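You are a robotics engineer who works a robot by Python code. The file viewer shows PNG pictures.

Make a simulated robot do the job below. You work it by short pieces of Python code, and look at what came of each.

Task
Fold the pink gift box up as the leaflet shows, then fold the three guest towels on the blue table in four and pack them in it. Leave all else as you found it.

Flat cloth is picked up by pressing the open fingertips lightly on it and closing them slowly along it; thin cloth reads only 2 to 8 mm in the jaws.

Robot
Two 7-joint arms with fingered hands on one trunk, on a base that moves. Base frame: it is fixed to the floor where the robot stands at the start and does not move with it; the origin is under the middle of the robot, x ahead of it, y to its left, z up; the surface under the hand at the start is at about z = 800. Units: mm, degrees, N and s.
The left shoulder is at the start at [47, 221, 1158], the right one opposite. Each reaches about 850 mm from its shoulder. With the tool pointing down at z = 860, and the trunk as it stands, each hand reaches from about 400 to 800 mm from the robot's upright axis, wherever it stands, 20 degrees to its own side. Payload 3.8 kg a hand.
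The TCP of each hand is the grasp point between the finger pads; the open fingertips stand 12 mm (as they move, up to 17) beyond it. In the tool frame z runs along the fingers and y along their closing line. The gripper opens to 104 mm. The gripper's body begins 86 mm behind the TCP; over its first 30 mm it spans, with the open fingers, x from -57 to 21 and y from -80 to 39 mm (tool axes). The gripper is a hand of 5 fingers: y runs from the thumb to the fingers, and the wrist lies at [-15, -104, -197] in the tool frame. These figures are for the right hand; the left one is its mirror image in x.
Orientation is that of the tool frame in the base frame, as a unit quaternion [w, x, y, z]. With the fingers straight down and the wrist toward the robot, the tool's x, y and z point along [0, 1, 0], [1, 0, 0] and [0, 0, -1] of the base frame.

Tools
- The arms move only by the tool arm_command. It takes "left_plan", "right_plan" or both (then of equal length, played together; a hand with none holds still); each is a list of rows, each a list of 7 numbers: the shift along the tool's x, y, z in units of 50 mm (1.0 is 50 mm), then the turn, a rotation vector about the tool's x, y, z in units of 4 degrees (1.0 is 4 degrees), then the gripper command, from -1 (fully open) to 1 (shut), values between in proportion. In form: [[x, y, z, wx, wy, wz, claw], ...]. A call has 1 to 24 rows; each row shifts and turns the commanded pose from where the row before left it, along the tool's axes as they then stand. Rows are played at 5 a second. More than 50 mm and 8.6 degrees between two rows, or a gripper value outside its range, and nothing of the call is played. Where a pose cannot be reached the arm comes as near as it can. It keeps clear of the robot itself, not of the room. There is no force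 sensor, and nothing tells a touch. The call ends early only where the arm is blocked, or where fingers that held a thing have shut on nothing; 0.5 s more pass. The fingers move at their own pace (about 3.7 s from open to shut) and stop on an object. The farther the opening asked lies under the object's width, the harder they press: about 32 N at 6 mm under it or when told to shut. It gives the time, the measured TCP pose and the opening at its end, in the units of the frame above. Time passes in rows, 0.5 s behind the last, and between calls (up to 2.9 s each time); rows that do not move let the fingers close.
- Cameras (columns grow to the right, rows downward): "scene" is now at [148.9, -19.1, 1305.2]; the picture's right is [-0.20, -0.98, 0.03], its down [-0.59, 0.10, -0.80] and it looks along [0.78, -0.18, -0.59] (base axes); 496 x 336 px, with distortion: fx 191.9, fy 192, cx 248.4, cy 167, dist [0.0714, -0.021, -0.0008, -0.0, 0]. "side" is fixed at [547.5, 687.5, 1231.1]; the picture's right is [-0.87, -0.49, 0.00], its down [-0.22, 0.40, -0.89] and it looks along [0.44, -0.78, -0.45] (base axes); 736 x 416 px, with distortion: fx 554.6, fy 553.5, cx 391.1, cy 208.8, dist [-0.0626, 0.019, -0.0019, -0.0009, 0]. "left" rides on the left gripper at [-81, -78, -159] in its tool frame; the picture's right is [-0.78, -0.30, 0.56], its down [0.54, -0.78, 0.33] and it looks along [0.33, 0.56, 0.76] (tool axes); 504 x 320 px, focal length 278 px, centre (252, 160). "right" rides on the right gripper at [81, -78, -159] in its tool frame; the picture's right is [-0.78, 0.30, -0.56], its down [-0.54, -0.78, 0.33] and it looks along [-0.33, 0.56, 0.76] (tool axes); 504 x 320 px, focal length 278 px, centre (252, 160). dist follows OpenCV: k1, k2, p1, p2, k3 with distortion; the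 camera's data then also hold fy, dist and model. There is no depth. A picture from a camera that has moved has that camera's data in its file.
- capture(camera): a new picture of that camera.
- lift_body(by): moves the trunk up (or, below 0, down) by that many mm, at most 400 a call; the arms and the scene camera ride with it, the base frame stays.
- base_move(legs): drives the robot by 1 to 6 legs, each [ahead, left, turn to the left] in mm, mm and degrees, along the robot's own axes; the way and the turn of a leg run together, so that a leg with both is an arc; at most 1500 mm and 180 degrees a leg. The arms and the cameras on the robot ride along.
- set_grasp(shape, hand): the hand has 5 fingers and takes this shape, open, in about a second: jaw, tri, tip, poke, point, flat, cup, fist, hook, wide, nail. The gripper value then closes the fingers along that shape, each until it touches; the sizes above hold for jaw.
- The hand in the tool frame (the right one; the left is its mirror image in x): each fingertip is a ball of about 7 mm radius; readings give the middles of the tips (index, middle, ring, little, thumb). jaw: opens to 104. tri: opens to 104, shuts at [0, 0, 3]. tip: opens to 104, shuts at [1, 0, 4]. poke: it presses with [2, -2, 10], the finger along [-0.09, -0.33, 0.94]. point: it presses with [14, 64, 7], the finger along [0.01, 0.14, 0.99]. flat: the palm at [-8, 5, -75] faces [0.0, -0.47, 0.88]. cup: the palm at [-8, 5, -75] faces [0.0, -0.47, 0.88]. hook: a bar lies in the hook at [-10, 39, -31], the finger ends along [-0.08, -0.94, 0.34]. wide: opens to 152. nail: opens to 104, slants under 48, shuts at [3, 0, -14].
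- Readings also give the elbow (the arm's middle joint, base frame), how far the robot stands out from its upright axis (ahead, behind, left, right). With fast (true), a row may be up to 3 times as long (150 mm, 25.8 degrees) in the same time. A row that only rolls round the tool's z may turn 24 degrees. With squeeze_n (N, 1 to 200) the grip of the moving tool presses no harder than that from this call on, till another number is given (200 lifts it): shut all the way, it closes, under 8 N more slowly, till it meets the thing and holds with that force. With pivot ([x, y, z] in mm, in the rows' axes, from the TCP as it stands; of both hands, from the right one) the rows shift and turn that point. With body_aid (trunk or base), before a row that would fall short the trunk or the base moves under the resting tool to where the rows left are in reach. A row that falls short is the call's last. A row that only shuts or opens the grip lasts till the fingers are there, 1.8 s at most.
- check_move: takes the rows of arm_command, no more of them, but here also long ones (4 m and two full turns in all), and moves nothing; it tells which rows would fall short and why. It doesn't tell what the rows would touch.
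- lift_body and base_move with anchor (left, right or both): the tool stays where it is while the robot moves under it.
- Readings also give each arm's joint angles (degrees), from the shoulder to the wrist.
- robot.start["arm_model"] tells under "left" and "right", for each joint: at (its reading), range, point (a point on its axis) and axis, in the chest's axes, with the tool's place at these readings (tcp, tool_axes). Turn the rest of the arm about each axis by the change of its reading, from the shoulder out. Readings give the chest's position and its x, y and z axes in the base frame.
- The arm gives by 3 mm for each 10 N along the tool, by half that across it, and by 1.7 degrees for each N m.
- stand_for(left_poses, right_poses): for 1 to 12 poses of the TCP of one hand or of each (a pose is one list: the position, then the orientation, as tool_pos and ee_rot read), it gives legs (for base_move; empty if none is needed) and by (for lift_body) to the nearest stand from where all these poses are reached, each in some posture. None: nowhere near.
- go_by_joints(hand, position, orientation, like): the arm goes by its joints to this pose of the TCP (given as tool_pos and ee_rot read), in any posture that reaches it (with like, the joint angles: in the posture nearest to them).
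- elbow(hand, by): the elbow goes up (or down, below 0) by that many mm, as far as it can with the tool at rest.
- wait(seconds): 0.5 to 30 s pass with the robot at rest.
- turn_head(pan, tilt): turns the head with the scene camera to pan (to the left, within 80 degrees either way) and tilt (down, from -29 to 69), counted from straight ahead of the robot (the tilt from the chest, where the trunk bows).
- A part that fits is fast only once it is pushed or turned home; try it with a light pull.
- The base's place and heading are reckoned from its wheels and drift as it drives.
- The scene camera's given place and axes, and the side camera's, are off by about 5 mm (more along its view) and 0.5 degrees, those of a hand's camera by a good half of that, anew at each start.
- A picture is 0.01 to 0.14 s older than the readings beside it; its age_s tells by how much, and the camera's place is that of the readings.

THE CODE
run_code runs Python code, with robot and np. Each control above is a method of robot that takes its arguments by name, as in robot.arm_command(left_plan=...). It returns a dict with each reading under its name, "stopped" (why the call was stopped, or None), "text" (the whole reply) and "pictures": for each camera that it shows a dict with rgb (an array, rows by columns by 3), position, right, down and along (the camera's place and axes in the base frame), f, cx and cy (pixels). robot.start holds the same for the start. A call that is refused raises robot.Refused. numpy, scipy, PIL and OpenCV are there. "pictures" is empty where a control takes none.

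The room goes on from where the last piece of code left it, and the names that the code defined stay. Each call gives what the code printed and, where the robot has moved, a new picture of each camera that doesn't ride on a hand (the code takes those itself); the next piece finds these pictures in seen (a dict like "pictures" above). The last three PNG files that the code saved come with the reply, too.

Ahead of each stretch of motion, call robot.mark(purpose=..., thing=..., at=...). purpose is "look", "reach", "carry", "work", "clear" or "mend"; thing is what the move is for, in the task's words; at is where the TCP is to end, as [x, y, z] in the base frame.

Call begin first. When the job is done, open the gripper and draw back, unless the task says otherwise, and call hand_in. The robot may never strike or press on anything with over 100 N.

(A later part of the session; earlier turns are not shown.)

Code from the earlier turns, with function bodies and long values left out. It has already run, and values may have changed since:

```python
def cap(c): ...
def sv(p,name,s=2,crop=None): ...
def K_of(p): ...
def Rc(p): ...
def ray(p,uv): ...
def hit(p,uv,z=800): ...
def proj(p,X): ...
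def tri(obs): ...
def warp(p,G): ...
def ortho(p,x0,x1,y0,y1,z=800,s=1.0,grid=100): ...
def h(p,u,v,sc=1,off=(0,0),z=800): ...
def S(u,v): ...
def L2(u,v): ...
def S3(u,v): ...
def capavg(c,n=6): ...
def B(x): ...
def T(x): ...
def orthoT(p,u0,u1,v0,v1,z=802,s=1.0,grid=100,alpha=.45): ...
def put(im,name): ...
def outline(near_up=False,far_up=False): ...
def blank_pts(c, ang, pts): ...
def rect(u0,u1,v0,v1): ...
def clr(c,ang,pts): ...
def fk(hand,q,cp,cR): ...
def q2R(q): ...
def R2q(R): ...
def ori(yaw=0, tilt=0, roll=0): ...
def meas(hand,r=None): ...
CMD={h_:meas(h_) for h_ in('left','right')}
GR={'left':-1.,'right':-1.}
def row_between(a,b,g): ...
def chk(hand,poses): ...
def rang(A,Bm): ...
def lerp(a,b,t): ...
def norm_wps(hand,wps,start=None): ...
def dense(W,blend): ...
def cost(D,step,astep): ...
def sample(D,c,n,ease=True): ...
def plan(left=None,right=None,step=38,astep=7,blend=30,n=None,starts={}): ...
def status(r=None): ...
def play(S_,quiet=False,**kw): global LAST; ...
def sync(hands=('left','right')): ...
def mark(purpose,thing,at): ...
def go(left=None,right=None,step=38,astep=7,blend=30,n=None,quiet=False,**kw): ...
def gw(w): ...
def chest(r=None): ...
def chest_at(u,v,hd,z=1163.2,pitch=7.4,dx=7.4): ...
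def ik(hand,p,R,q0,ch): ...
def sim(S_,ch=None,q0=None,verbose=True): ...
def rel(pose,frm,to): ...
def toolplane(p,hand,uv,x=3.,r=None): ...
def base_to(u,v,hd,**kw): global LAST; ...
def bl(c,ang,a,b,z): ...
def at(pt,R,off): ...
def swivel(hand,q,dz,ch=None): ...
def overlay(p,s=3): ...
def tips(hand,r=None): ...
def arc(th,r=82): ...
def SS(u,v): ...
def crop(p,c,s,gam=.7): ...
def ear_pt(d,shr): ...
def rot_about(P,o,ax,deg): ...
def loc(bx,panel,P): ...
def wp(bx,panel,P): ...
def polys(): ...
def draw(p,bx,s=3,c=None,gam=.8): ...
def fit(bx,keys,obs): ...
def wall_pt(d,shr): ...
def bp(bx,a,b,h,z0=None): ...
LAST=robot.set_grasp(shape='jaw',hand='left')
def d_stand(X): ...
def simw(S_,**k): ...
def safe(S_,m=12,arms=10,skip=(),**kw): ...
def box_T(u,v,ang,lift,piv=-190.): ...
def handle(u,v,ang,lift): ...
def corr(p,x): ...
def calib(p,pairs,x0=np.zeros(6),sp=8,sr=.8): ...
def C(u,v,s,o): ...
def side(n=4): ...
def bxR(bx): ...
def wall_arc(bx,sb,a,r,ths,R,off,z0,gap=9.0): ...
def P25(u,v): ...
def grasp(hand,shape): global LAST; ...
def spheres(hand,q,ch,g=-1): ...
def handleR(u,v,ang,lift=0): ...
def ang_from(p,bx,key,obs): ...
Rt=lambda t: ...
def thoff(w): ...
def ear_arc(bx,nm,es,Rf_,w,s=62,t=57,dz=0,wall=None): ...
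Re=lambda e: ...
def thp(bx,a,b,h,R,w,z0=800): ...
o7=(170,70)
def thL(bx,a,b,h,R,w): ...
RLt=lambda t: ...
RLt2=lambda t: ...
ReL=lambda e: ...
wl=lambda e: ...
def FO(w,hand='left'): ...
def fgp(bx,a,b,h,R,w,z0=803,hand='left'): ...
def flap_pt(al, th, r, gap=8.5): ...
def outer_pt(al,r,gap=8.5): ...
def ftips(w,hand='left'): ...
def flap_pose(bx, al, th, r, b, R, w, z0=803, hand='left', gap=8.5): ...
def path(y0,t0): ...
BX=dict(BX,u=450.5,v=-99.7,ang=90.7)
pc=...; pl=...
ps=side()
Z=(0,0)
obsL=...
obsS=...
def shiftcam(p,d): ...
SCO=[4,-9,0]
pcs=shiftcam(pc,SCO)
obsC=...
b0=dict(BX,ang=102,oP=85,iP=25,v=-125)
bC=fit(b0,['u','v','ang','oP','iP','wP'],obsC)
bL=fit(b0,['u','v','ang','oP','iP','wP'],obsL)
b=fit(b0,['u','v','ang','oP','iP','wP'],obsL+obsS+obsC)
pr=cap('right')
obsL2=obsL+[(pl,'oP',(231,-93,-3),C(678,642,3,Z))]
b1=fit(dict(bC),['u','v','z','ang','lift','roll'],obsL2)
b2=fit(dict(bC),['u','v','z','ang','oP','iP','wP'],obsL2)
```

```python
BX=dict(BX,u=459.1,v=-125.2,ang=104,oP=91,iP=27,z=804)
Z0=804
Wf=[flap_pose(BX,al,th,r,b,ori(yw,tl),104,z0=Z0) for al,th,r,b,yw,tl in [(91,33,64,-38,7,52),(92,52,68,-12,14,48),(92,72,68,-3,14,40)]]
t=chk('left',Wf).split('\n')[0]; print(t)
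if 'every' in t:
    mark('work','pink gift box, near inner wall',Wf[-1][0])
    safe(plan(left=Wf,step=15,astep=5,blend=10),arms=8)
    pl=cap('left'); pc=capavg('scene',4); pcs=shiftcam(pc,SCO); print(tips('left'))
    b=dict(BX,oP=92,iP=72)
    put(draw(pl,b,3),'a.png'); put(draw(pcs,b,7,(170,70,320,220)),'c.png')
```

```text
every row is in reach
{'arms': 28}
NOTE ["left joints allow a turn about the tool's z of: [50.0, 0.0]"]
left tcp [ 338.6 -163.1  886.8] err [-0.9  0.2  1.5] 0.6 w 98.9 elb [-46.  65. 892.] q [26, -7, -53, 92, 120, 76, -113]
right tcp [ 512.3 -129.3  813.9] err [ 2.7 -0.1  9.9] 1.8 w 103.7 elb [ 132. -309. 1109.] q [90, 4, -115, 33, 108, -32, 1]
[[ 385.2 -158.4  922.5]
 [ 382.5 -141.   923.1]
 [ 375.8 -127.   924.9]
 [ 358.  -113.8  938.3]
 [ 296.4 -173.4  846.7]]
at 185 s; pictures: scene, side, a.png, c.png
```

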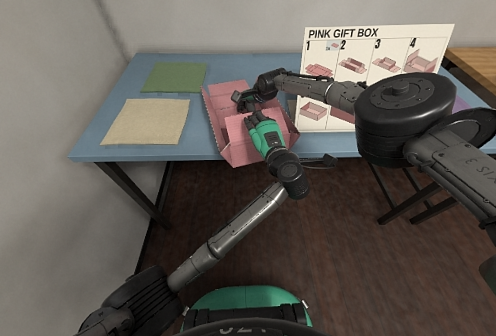

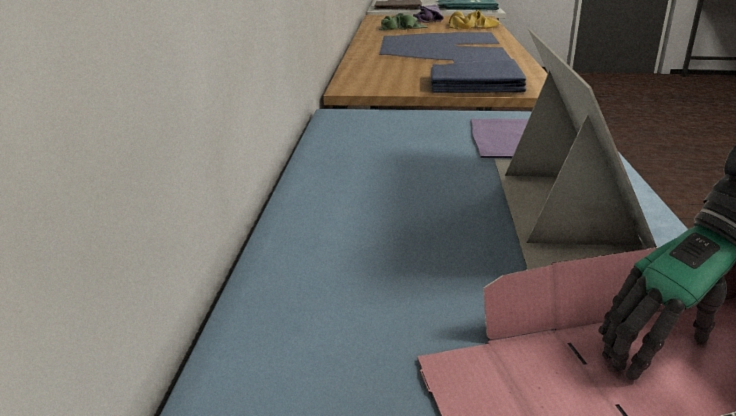

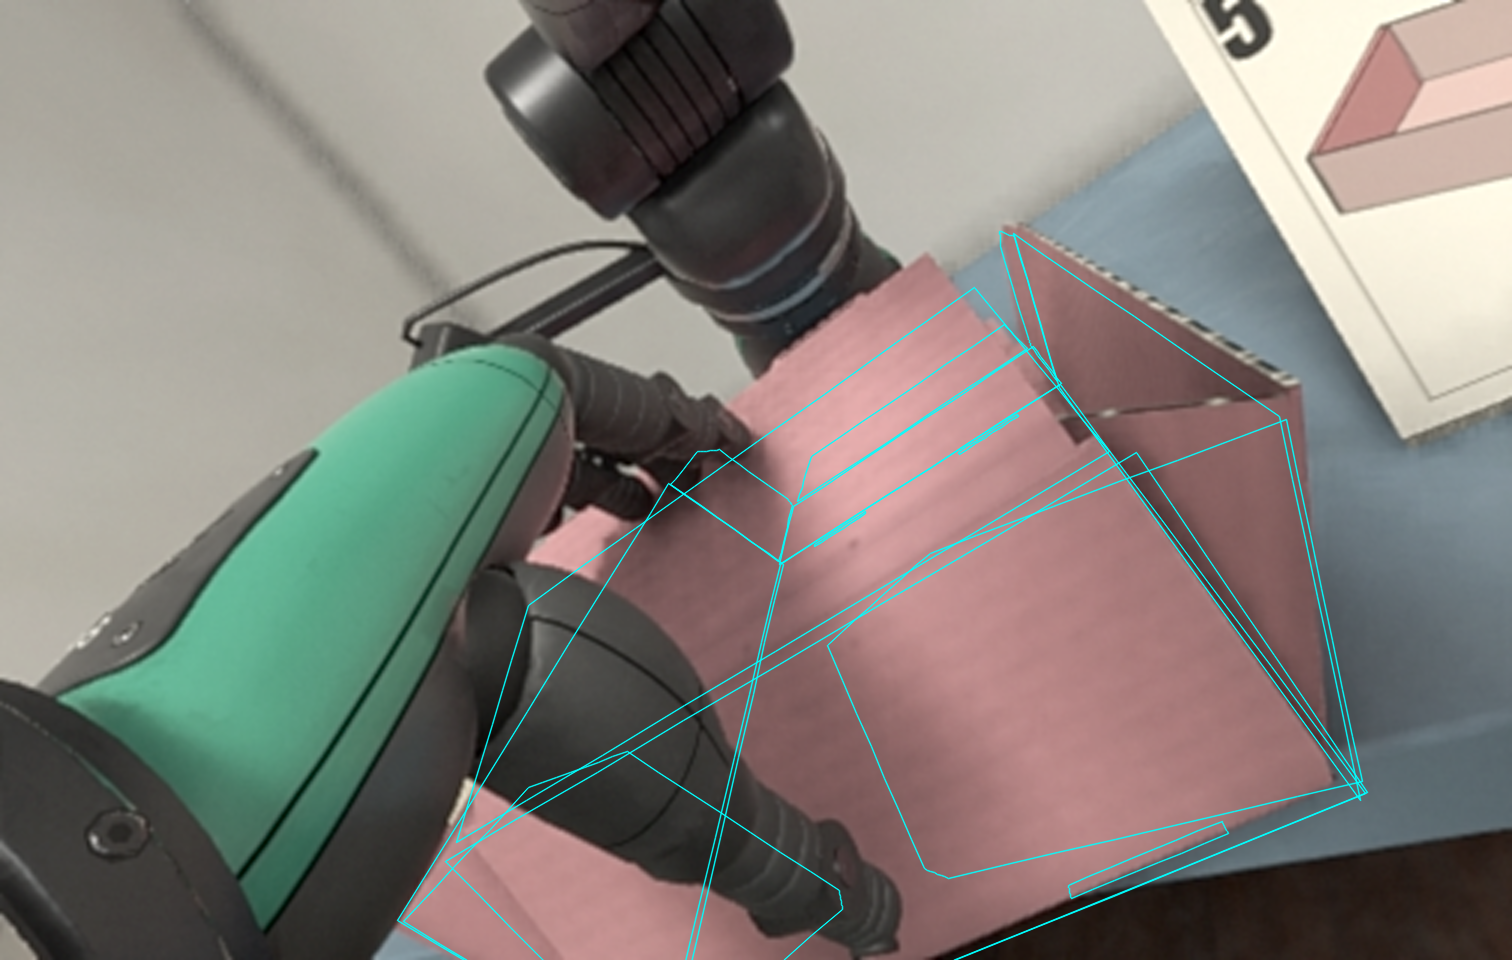

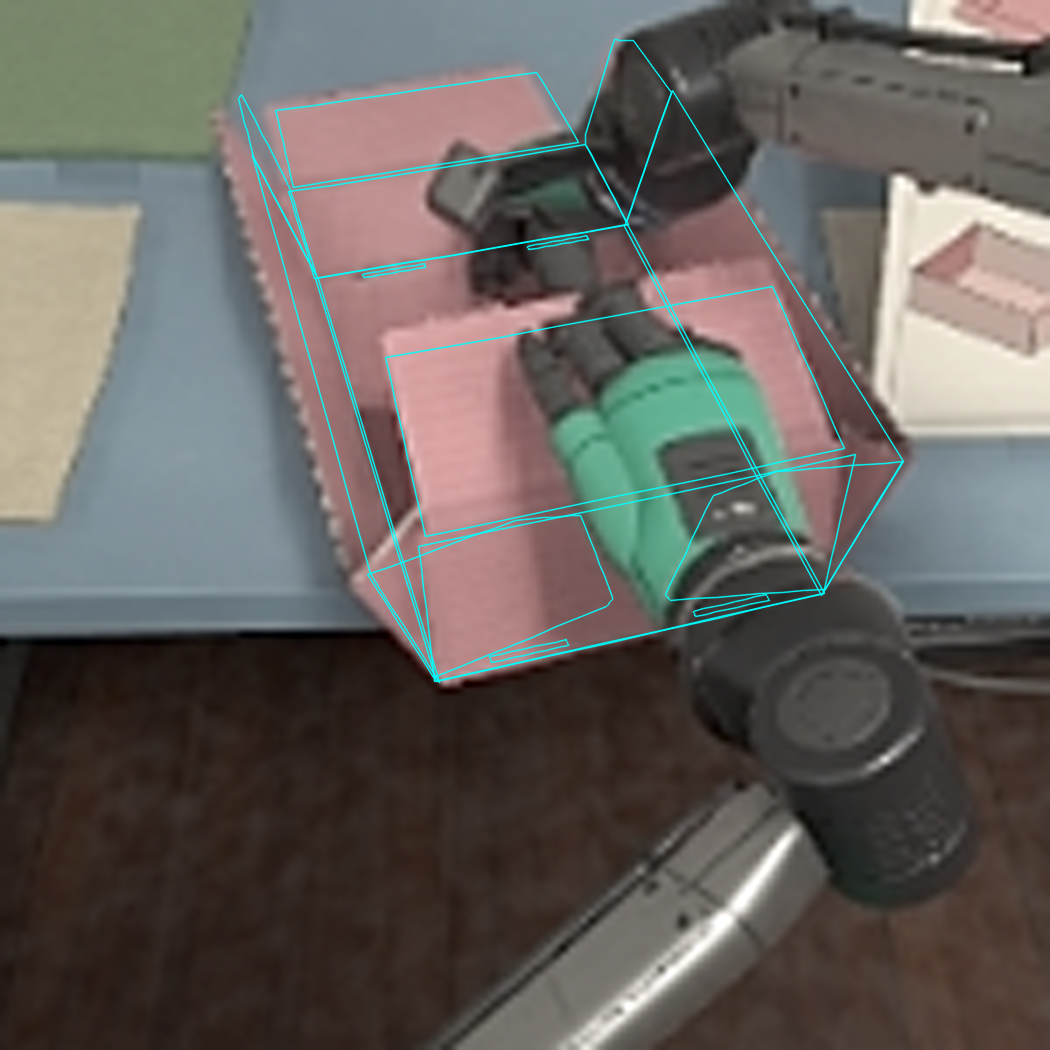

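```python
ps=side()
obsC=[(pcs,'iP',(321,-86,-1.5),C(382,335,7,o7)),(pcs,'iP',(321,86,-1.5),C(770,258,7,o7)),(pcs,'b',(148,-93,-3),C(442,688,7,o7)),(pcs,'wP',(148,175,-1.5),C(910,445,7,o7)),(pcs,'wM',(148,-175,-1.5),C(350,578,7,o7)),(pcs,'iM',(-321,-86),C(262,105,7,o7)),(pcs,'iM',(-321,86),C(520,65,7,o7)),(pcs,'iP',(237,-89.5,-1.5),C(418,515,7,o7))]
obsL=[(pl,'iP',(321,86,-3),C(928,254,3,Z)),(pl,'iP',(237,89.5,-3),C(1078,443,3,Z)),(pl,'b',(148,93,-3),C(1335,780,3,Z)),(pl,'wP',(148,175,-1.5),C(1297,385,3,Z)),(pl,'wP',(-148,175,-1.5),C(1020,228,3,Z))]
b0=dict(BX,oP=98,iP=55,ePP=120,eMP=120,wP=68,wM=66)
bC=fit(dict(b0,z=803.4),['u','v','ang','oP','iP','wP','wM'],obsC)
bL=fit(bC,['u','v','z','ang','oP','iP','wP'],obsL)
put(draw(pl,bL,3),'a.png'); put(draw(pcs,bC,7,(170,70,320,220)),'c.png'); put(draw(ps,bC,4,(400,230,736,416)),'b.png')
for bb in (bC,bL):
    Rb=bxR(bb); print(((tips('left')-[bb['u'],bb['v'],bb['z']])@Rb.T+[-148,0,3]).round(), wp(bb,'b',(148,0)).round(1))
print(LAST['left_fingertips'])
```

```text
{'u': 464.6, 'v': -123.1, 'ang': 105.3, 'oP': 96.3, 'iP': 63.7, 'wP': 71.4, 'wM': 67.4} res px [0.2 0.6 1.4 0.3 0.1 0.6 0.5 1.1]
{'u': 462.5, 'v': -119.7, 'z': 807.3, 'ang': 104.4, 'oP': 86.2, 'iP': 71.4, 'wP': 68.2} res px [0.5 0.1 0.2 0.3 0.7]
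[[-62.  13. 122.]
 [-64.  -4. 123.]
 [-61. -20. 124.]
 [-48. -37. 138.]
 [ 28.   4.  46.]] [ 321.8 -162.2  803.4]
[[-64.  18. 118.]
 [-65.   1. 119.]
 [-62. -14. 121.]
 [-48. -32. 134.]
 [ 26.  11.  42.]] [ 319.1 -156.5  807.3]
[[-6.6, 58.4, 3.0], [11.0, 60.0, 3.6], [26.2, 58.8, 0.2], [43.3, 56.7, -19.2], [0.0, -59.0, 2.3]]
at 185 s; pictures: a.png, c.png, b.png
```

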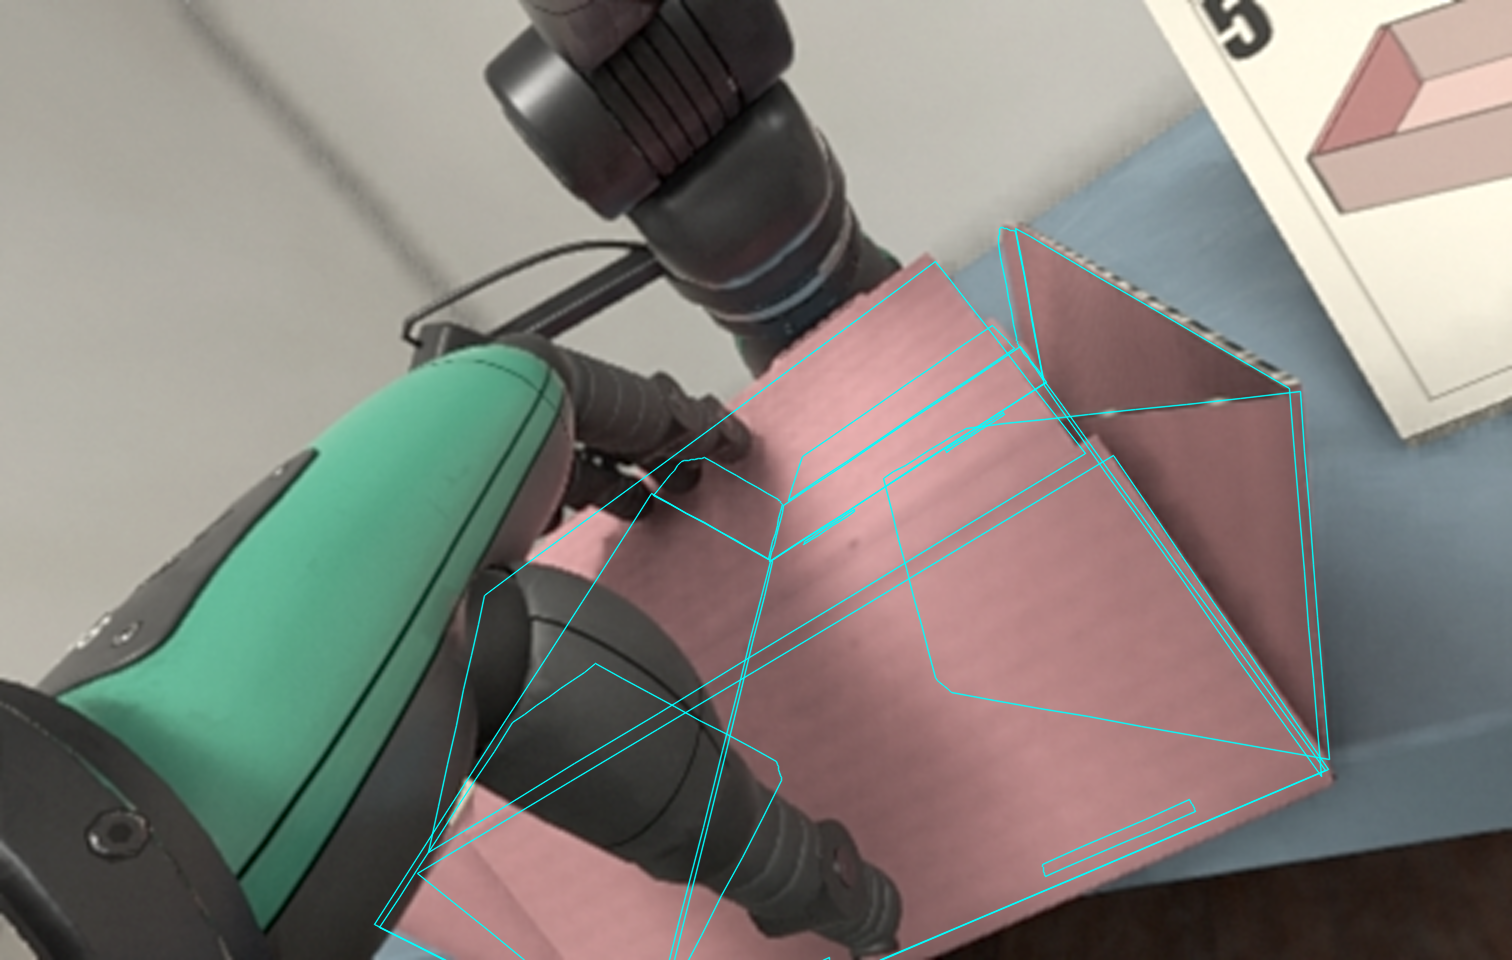

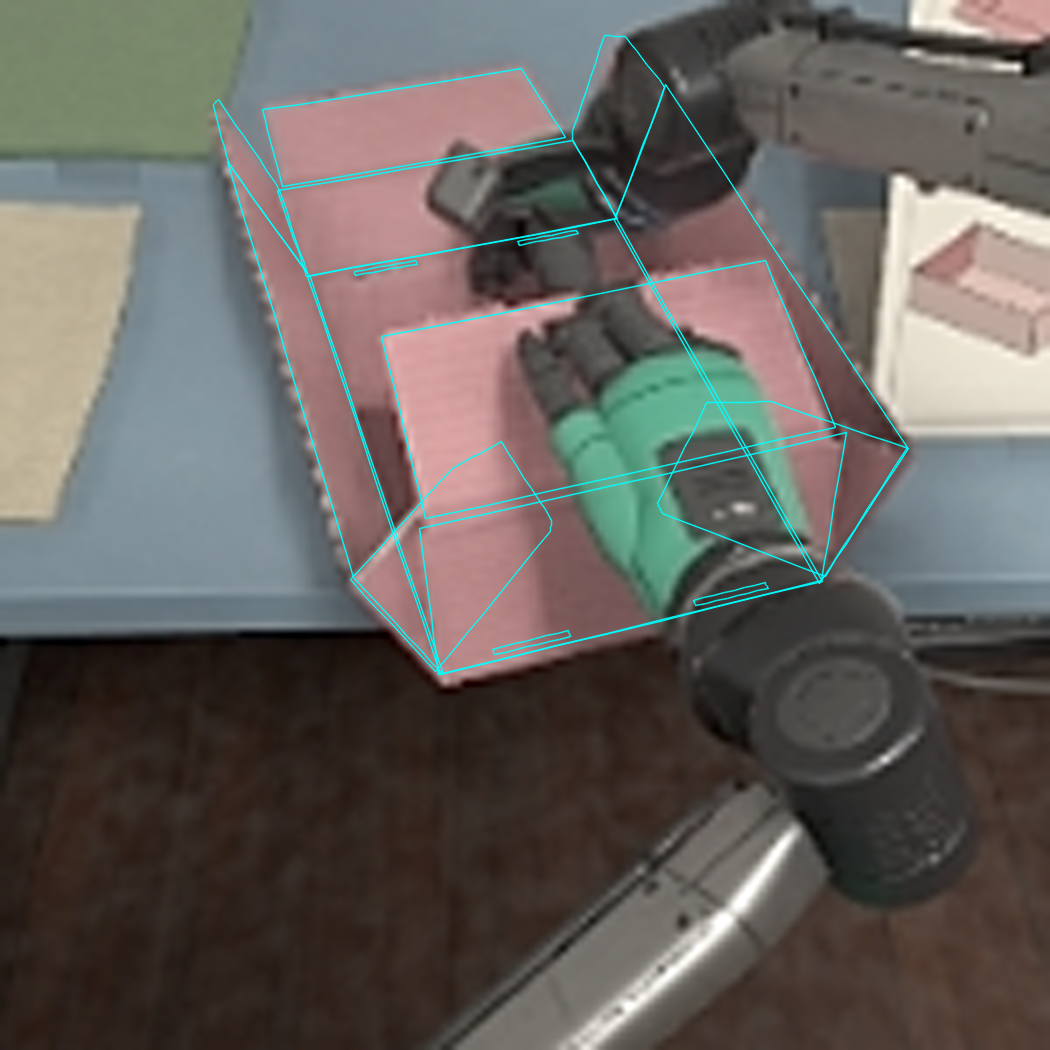

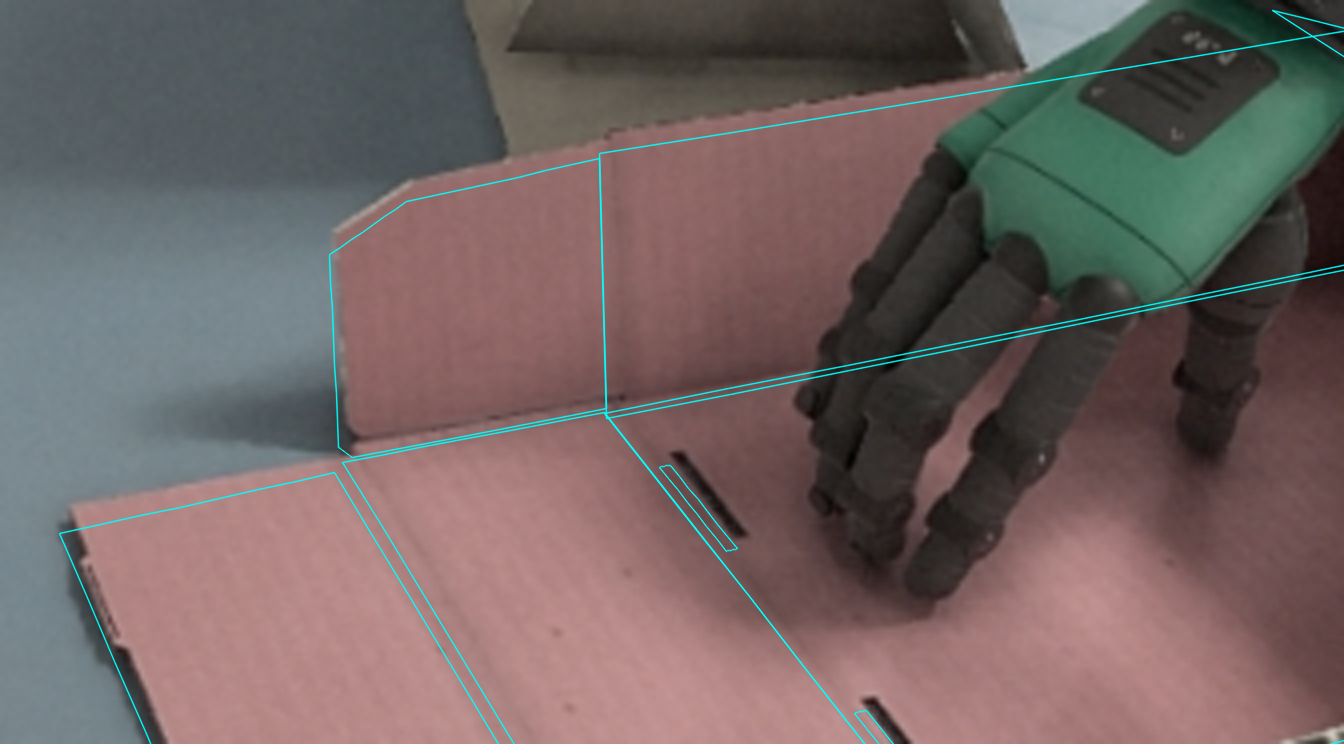

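```python
BX=dict(BX,u=461.5,v=-122,ang=104.6,z=805,wP=69,wM=67,ePP=120,eMP=120,oP=94,iP=65); Z0=803.5
def two_pt(bx,F,Tm,b,yaw,z0,hand='left'):
    F=np.array(F,float);Tm=np.array(Tm,float); d=F-Tm; w=min(104,np.linalg.norm(d)-14.6); tl=np.degrees(np.arctan2(d[1],-d[0]))
    R=ori(yaw,tl); p,_=at(bp(bx,148+F[0],b,F[1],z0),R,FO(w,hand)); return (p,R,gw(w))
seq=[((-70,107),(16,44)),((-74,94),(12,42)),((-72,69),(10,40)),((-59,45),(9,36)),((-36,31),(8.5,32)),((-16,28),(8.5,30))]
Wf=[two_pt(BX,F,Tm,-2,13,Z0) for F,Tm in seq]
print(chk('left',Wf).split('\n')[0])
mark('work','pink gift box, near inner wall',Wf[0][0])
safe(plan(left=Wf[:1],step=6,astep=3),arms=8)
def look(b):
    global pl,pc,pcs,ps
    pl=cap('left'); pc=capavg('scene',4); pcs=shiftcam(pc,SCO); ps=side()
    put(draw(pl,b,3),'a.png'); put(draw(pcs,b,7,(170,70,320,220)),'c.png')
    print(((tips('left')-[b['u'],b['v'],Z0])@bxR(b).T+[-148,0,0]).round())
look(dict(BX,iP=78))
```

```text
every row is in reach
{'arms': 28}
NOTE ["left joints allow a turn about the tool's z of: [50.0, -10.0]"]
left tcp [ 343.1 -161.6  886.8] err [-0.7 -0.9  4.4] 1.0 w 92.4 elb [-33.  74. 897.] q [29, -6, -53, 92, 127, 78, -115]
right tcp [ 512.1 -129.3  814. ] err [ 2.5 -0.  10. ] 1.6 w 97.8 elb [ 132. -309. 1109.] q [90, 4, -115, 32, 108, -32, 0]
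[[-66.  15. 110.]
 [-69.  -1. 112.]
 [-68. -18. 117.]
 [-58. -33. 130.]
 [ -1.   8.  58.]]
at 186 s; pictures: scene, side, a.png, c.png
```

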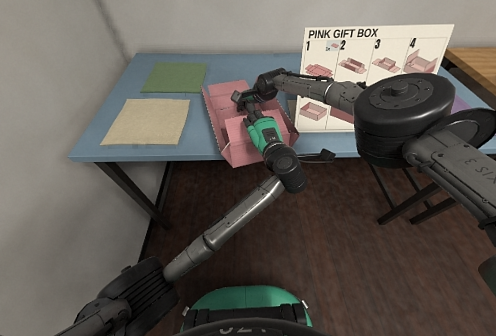

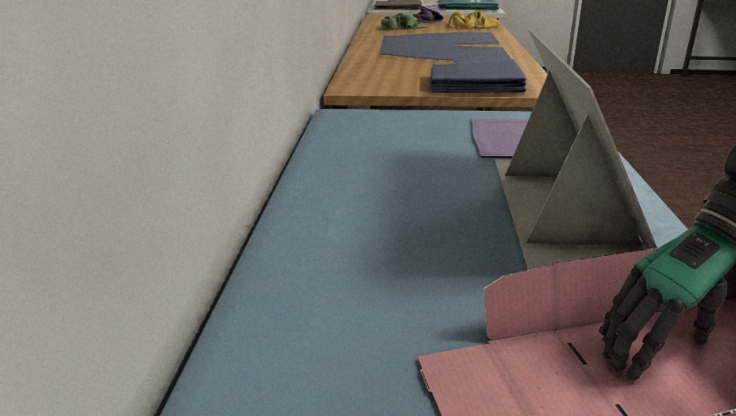

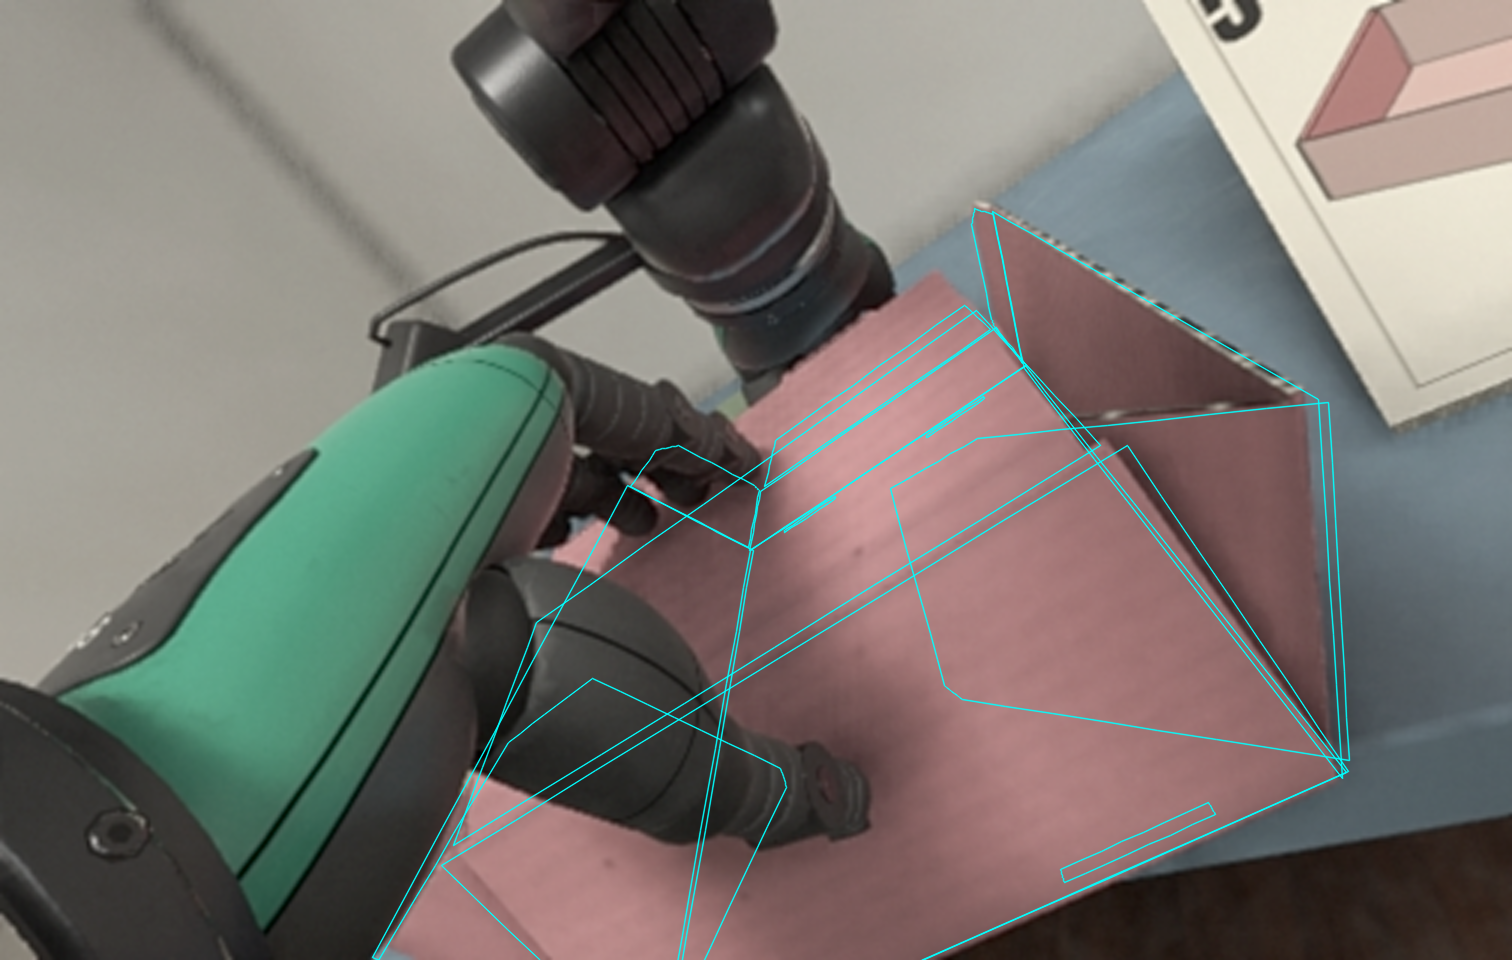

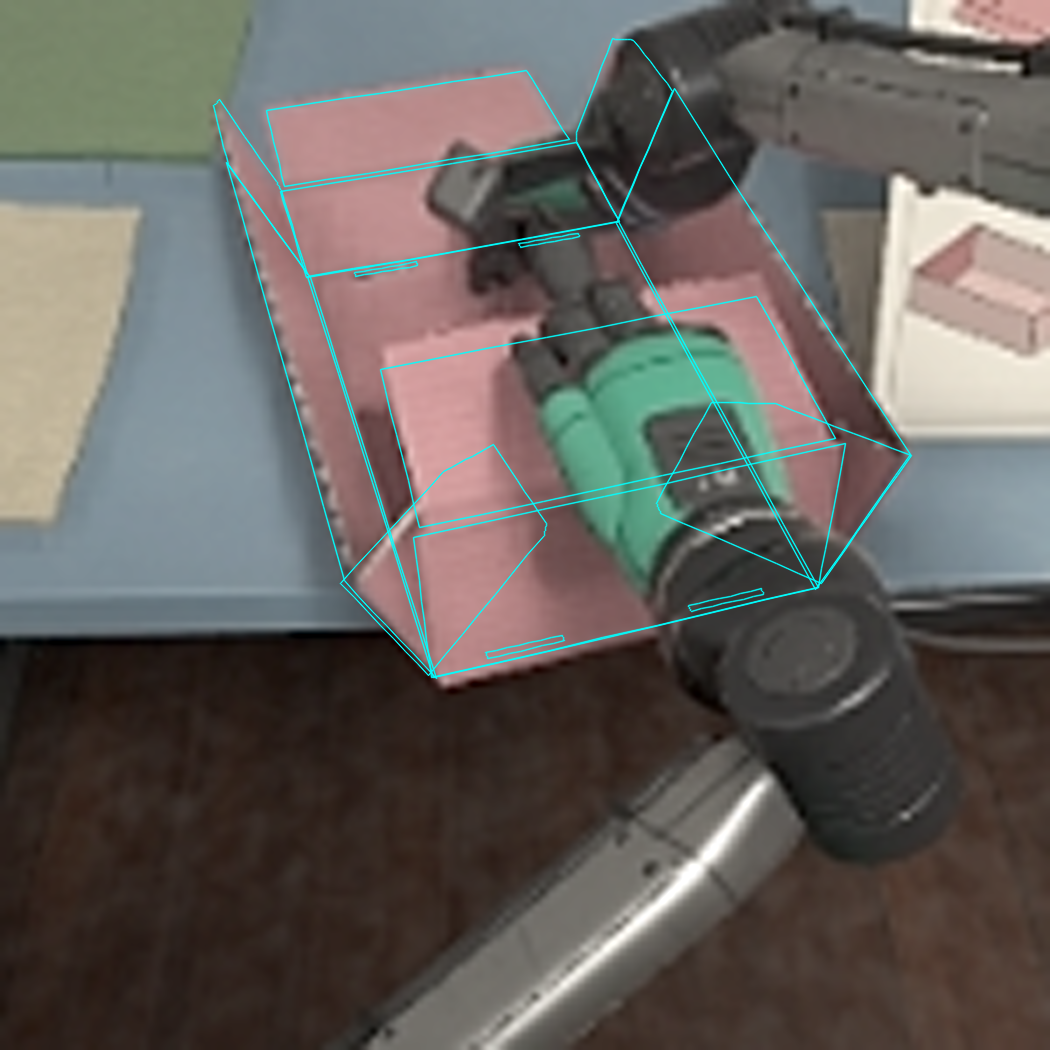

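```python
print(LAST['left_fingertips'],GR, LAST['text'][:200])
obsC=[(pcs,'iP',(321,-86,-1.5),C(382,352,7,o7)),(pcs,'iP',(321,86,-1.5),C(757,270,7,o7)),(pcs,'b',(148,-93,-3),C(442,688,7,o7)),(pcs,'wP',(148,175,-1.5),C(905,450,7,o7)),(pcs,'wM',(148,-175,-1.5),C(355,578,7,o7)),(pcs,'iM',(-321,-86),C(262,105,7,o7)),(pcs,'iM',(-321,86),C(520,65,7,o7)),(pcs,'iP',(237,-89.5,-1.5),C(416,517,7,o7))]
obsL=[(pl,'iP',(321,86,-3),C(937,271,3,Z)),(pl,'iP',(237,89.5,-3),C(1090,447,3,Z)),(pl,'oP',(231,93,-3),C(1112,440,3,Z)),(pl,'b',(148,93,-3),C(1341,774,3,Z)),(pl,'wP',(148,175,-1.5),C(1303,396,3,Z)),(pl,'wP',(-148,175,-1.5),C(995,207,3,Z))]
bC=fit(dict(BX,z=803.4),['u','v','ang','oP','iP','wP','wM'],obsC)
bL=fit(dict(BX,oP=97),['u','v','z','ang','iP','wP'],obsL)
put(crop(pl,(280,60,480,280),5),'a.png'); put(crop(pc,(205,100,305,175),11),'c.png')
```

```text
[[-5.7, 50.0, 4.3], [11.0, 53.3, 4.5], [27.4, 54.7, -0.4], [42.7, 54.3, -16.8], [-0.5, -33.2, 6.1]] {'left': np.float64(-0.7693606539889761), 'right': np.float64(-1.0)} clock: 185.6
left_tool_pos: [378.9, 15.1, 886.8]
left_ee_rot: [0.134, 0.398, 0.86, 0.29]
left_width: 92.4
left_shape: jaw
left_fingertips: [[-5.7, 50.0, 4.3], [11.0, 53.3, 4.5], [27.4, 54.7, -0.4], [4
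{'u': 463.5, 'v': -122.7, 'ang': 105.3, 'oP': 97.9, 'iP': 69.0, 'wP': 72.7, 'wM': 69.4} res px [0.6 0.5 1.1 0.  0.1 1.  0.8 1. ]
{'u': 464.0, 'v': -120.7, 'z': 805.9, 'ang': 104.2, 'iP': 67.5, 'wP': 69.6} res px [1.9 8.9 3.2 0.7 0.3 0.8]
at 186 s; pictures: a.png, c.png
```

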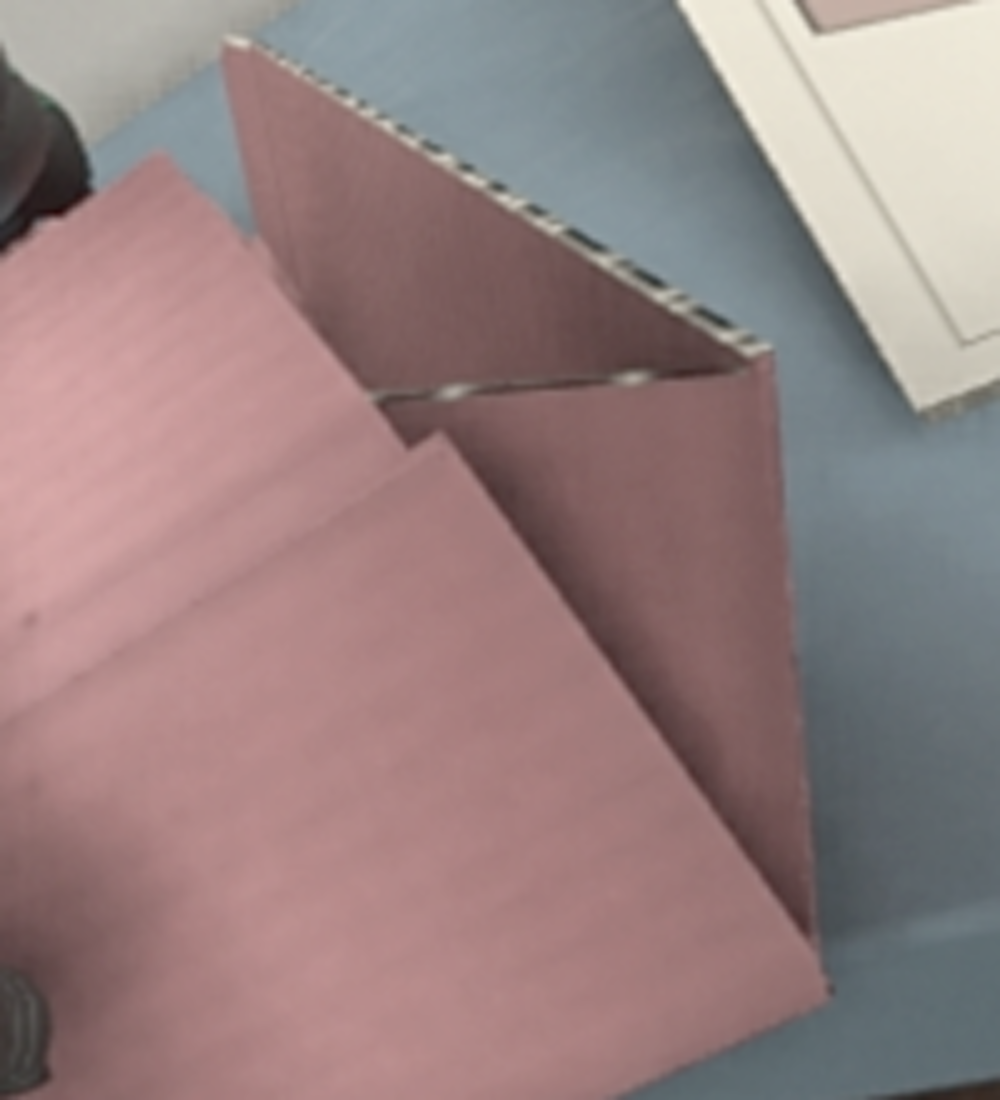

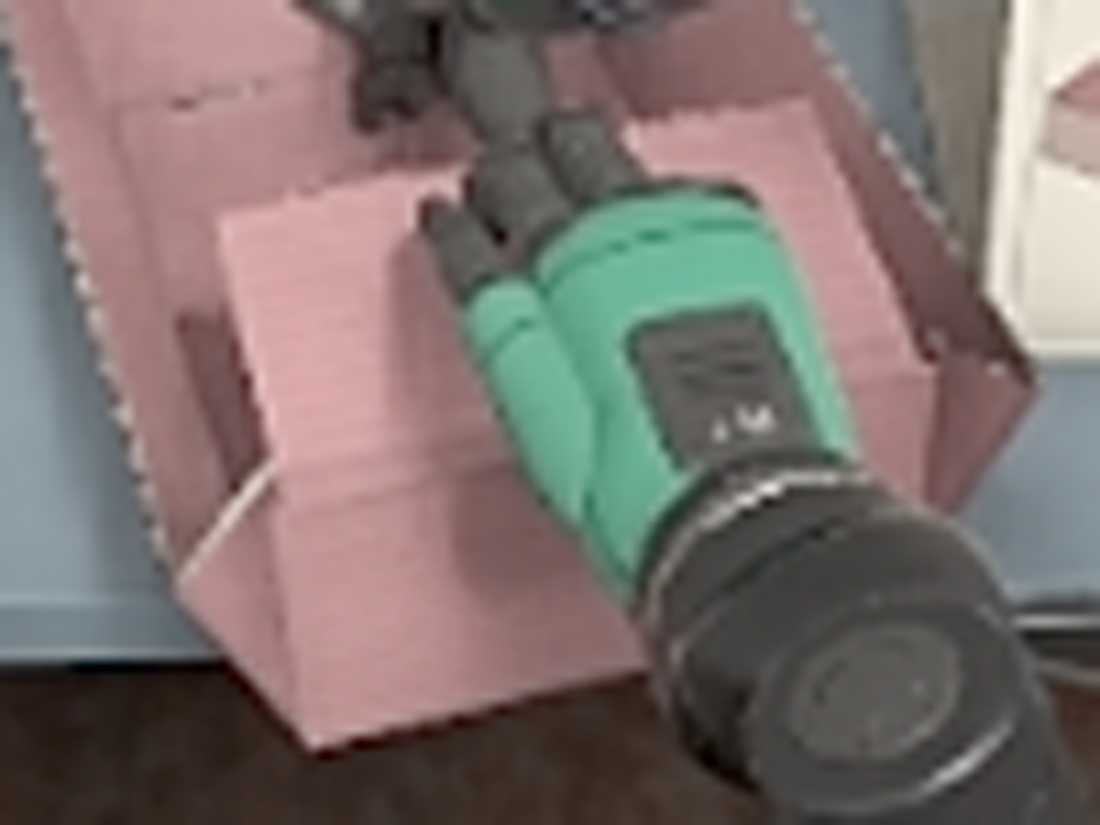

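```python
BX=dict(BX,u=463,v=-121.7,ang=104.6,wP=71,wM=70,oP=98,iP=68)
ea=bxR(BX)[0]; eb=bxR(BX)[1]
p,R=CMD['left']
mark('work','pink gift box, near inner wall',p+ea*15)
safe(plan(left=[(p+ea*15+[0,0,-2],R)],step=5),arms=8)
look(dict(BX,oP=89,iP=78,ePP=108,eMP=108)); print(LAST['left_fingertips'])
```

```text
{'arms': 30}
NOTE ["left joints allow a turn about the tool's z of: [50.0, -20.0]"]
left tcp [ 330.  -163.8  882.5] err [0.7 0.7 2.1] 0.8 w 92.3 elb [-11.  94. 905.] q [34, -1, -61, 94, 133, 84, -110]
right tcp [ 512.6 -129.1  814. ] err [ 3.   0.2 10. ] 1.4 w 95.0 elb [ 132. -307. 1108.] q [90, 3, -115, 32, 108, -32, 0]
[[-53.  14. 108.]
 [-55.  -4. 109.]
 [-53. -19. 112.]
 [-43. -34. 125.]
 [ 31.   6.  45.]]
[[-5.7, 52.6, 3.8], [12.3, 54.8, 3.9], [27.4, 54.7, -0.4], [42.7, 54.3, -16.8], [-0.1, -52.5, 3.3]]
at 188 s; pictures: scene, side, a.png, c.png
```

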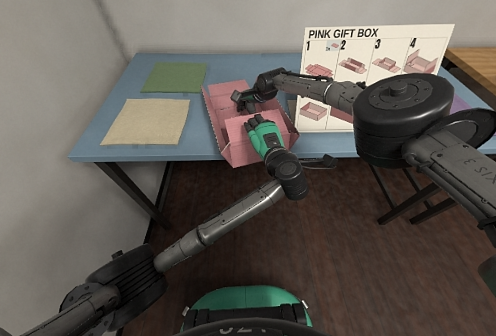

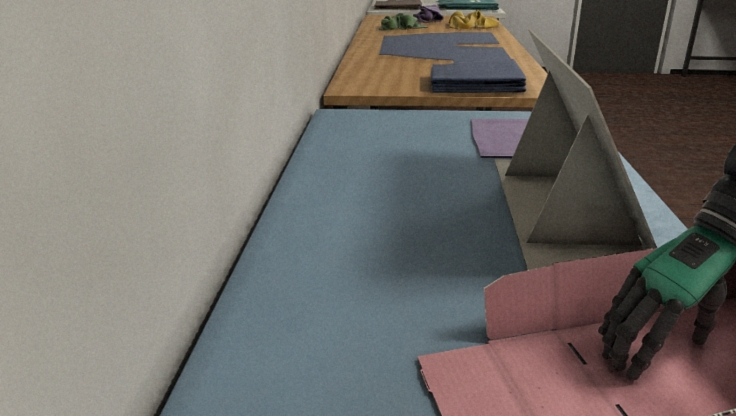

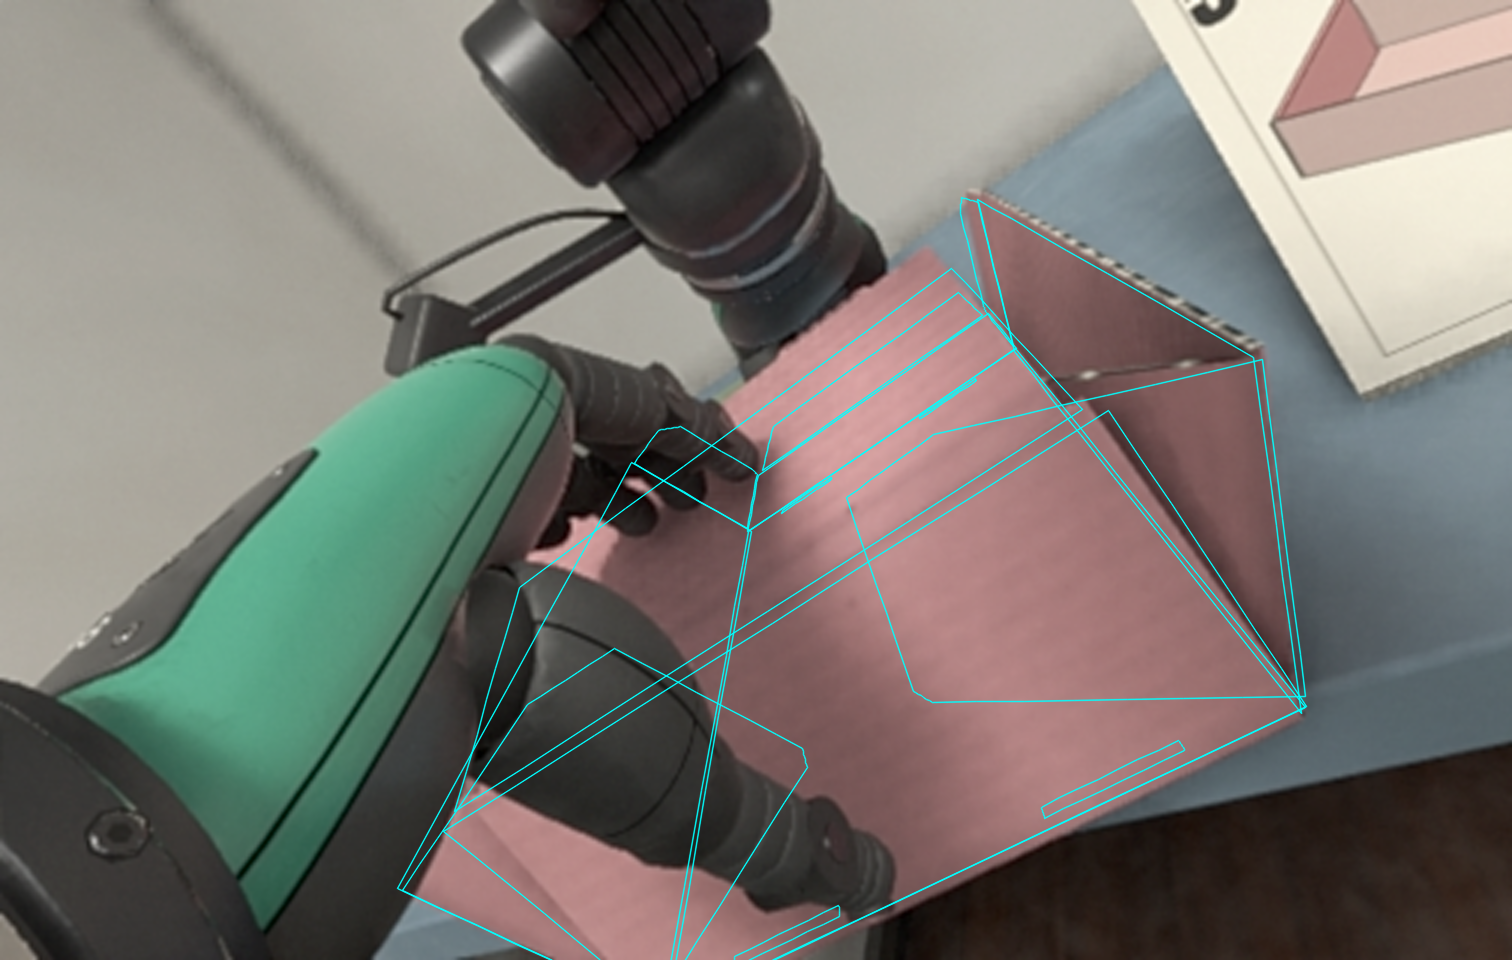

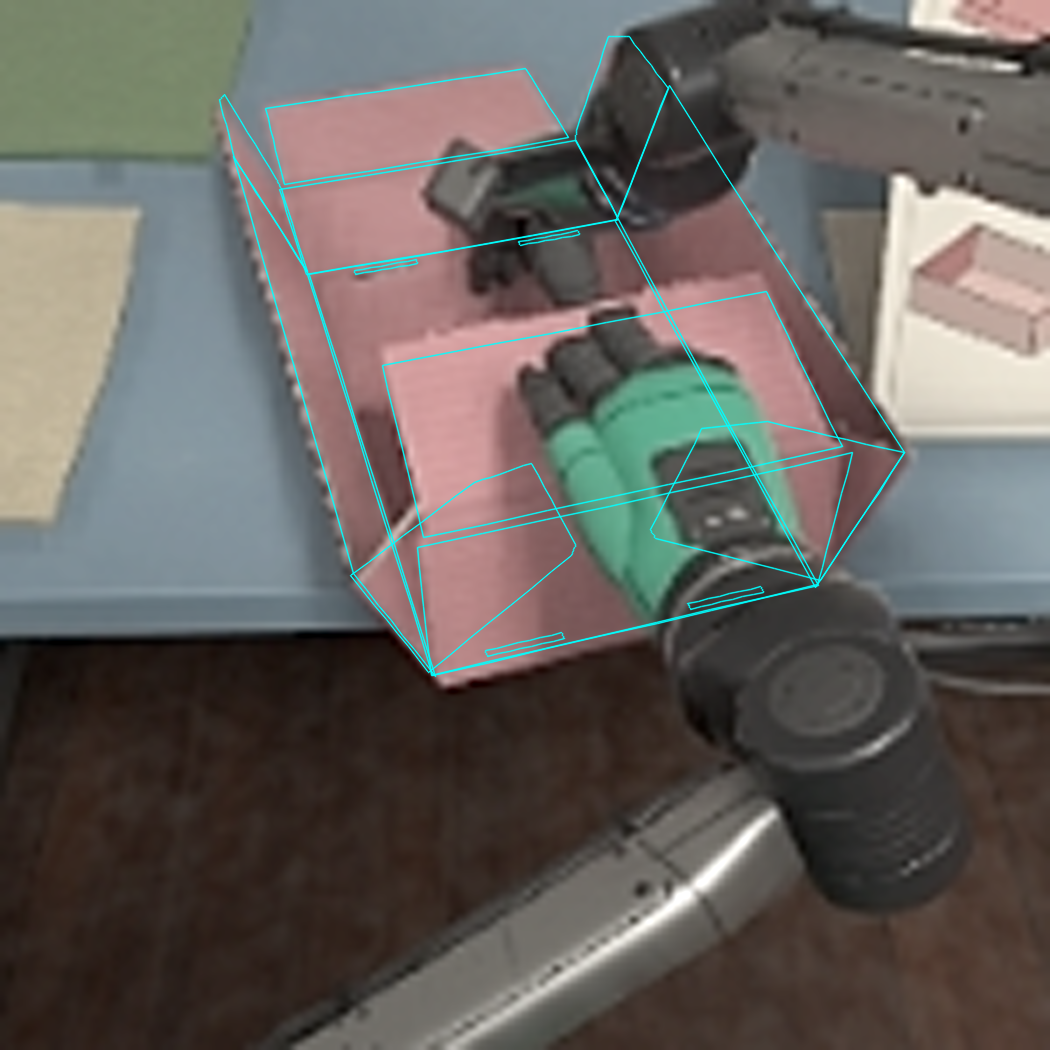

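```python
BX=dict(BX,oP=97,iP=68,ePP=120,eMP=120)
ZH={'left':803.5,'right':800.5}
def shalf(bx,hand,ap,b,h,tilt,w,rel=75,roll=0):
    s=1 if hand=='right' else -1
    R=ori(bx['ang']-90+s*rel,tilt,roll); return thp(bx,148+ap,s*b,h,R,w,ZH[hand])
def inbox(bx,hand,X): return ((np.atleast_2d(X)-[bx['u'],bx['v'],ZH[hand]])@bxR(bx).T+[-148,0,0])
def ftb(bx,hand,pose):
    w=(1-pose[2])*52; return inbox(bx,hand,pose[0]+np.r_[ftips(w,hand),[thoff(w)]]@pose[1].T)
def gap_inner(al,th,X):
    x0=flap_pt(al,th,0,0); d=np.array([np.cos(np.radians(al+th)),np.sin(np.radians(al+th))]); n=np.array([d[1],-d[0]])
    Y=X[:,[0,2]]-x0; return (Y@n-8.5).round(1),(Y@d).round()
for args,al,th in [((-52,122,64,40,56),97,68),((-52,101,60,32,56),90,85),((-46,100,56,8,56),90,112)]:
    P_=shalf(BX,'right',*args); X=ftb(BX,'right',P_); print(X.round().tolist(),gap_inner(al,th,X[:4]))
print(gap_inner(97,68,inbox(BX,'left',tips('left'))[:4]))
p,R=CMD['right']
R1=shalf(BX,'right',-52,122,64,40,56)
Wr=[(p+[0,0,50],R,-1),(p+[-12,-45,125],ori(42,12),gw(80)),shalf(BX,'right',-62,150,105,36,56,rel=68),shalf(BX,'right',-52,128,78,40,56),R1]
S_=plan(right=Wr,step=36,blend=22); q=sim(S_); print(chk('right',Wr).split('\n')[0])
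```

```text
[[-60.0, 68.0, 109.0], [-77.0, 72.0, 108.0], [-93.0, 78.0, 112.0], [-103.0, 95.0, 123.0], [-52.0, 122.0, 64.0]] (array([-0.4, -5.2, -5.9,  2.4]), array([49., 65., 81., 94.]))
[[-62.0, 41.0, 97.0], [-78.0, 45.0, 96.0], [-94.0, 51.0, 100.0], [-105.0, 66.0, 113.0], [-52.0, 101.0, 60.0]] (array([-5.4, -7.5, -5. ,  7. ]), array([ 57.,  73.,  89., 102.]))
[[-58.0, 31.0, 65.0], [-75.0, 35.0, 65.0], [-91.0, 40.0, 69.0], [-104.0, 48.0, 85.0], [-46.0, 100.0, 56.0]] (array([-9.8, -4.2,  5.8, 25.9]), array([56., 72., 85., 91.]))
(array([ 0.3,  0.9,  4.8, 19.6]), array([41., 44., 43., 37.]))
14 rows {'right ik': (0, 13, ''), 'right stand': (50, 6, 'knuck'), 'right table': (89, 0, 'knuck'), 'right wall': (462, 0, 'fing'), 'arms': (38, 13, 'fing/fing')}
   right [  74.   25.  -69.   27.  148.  -87. -103.] elbow [  98. -417. 1060.]
every row is in reach
at 190 s; pictures: scene, side
```

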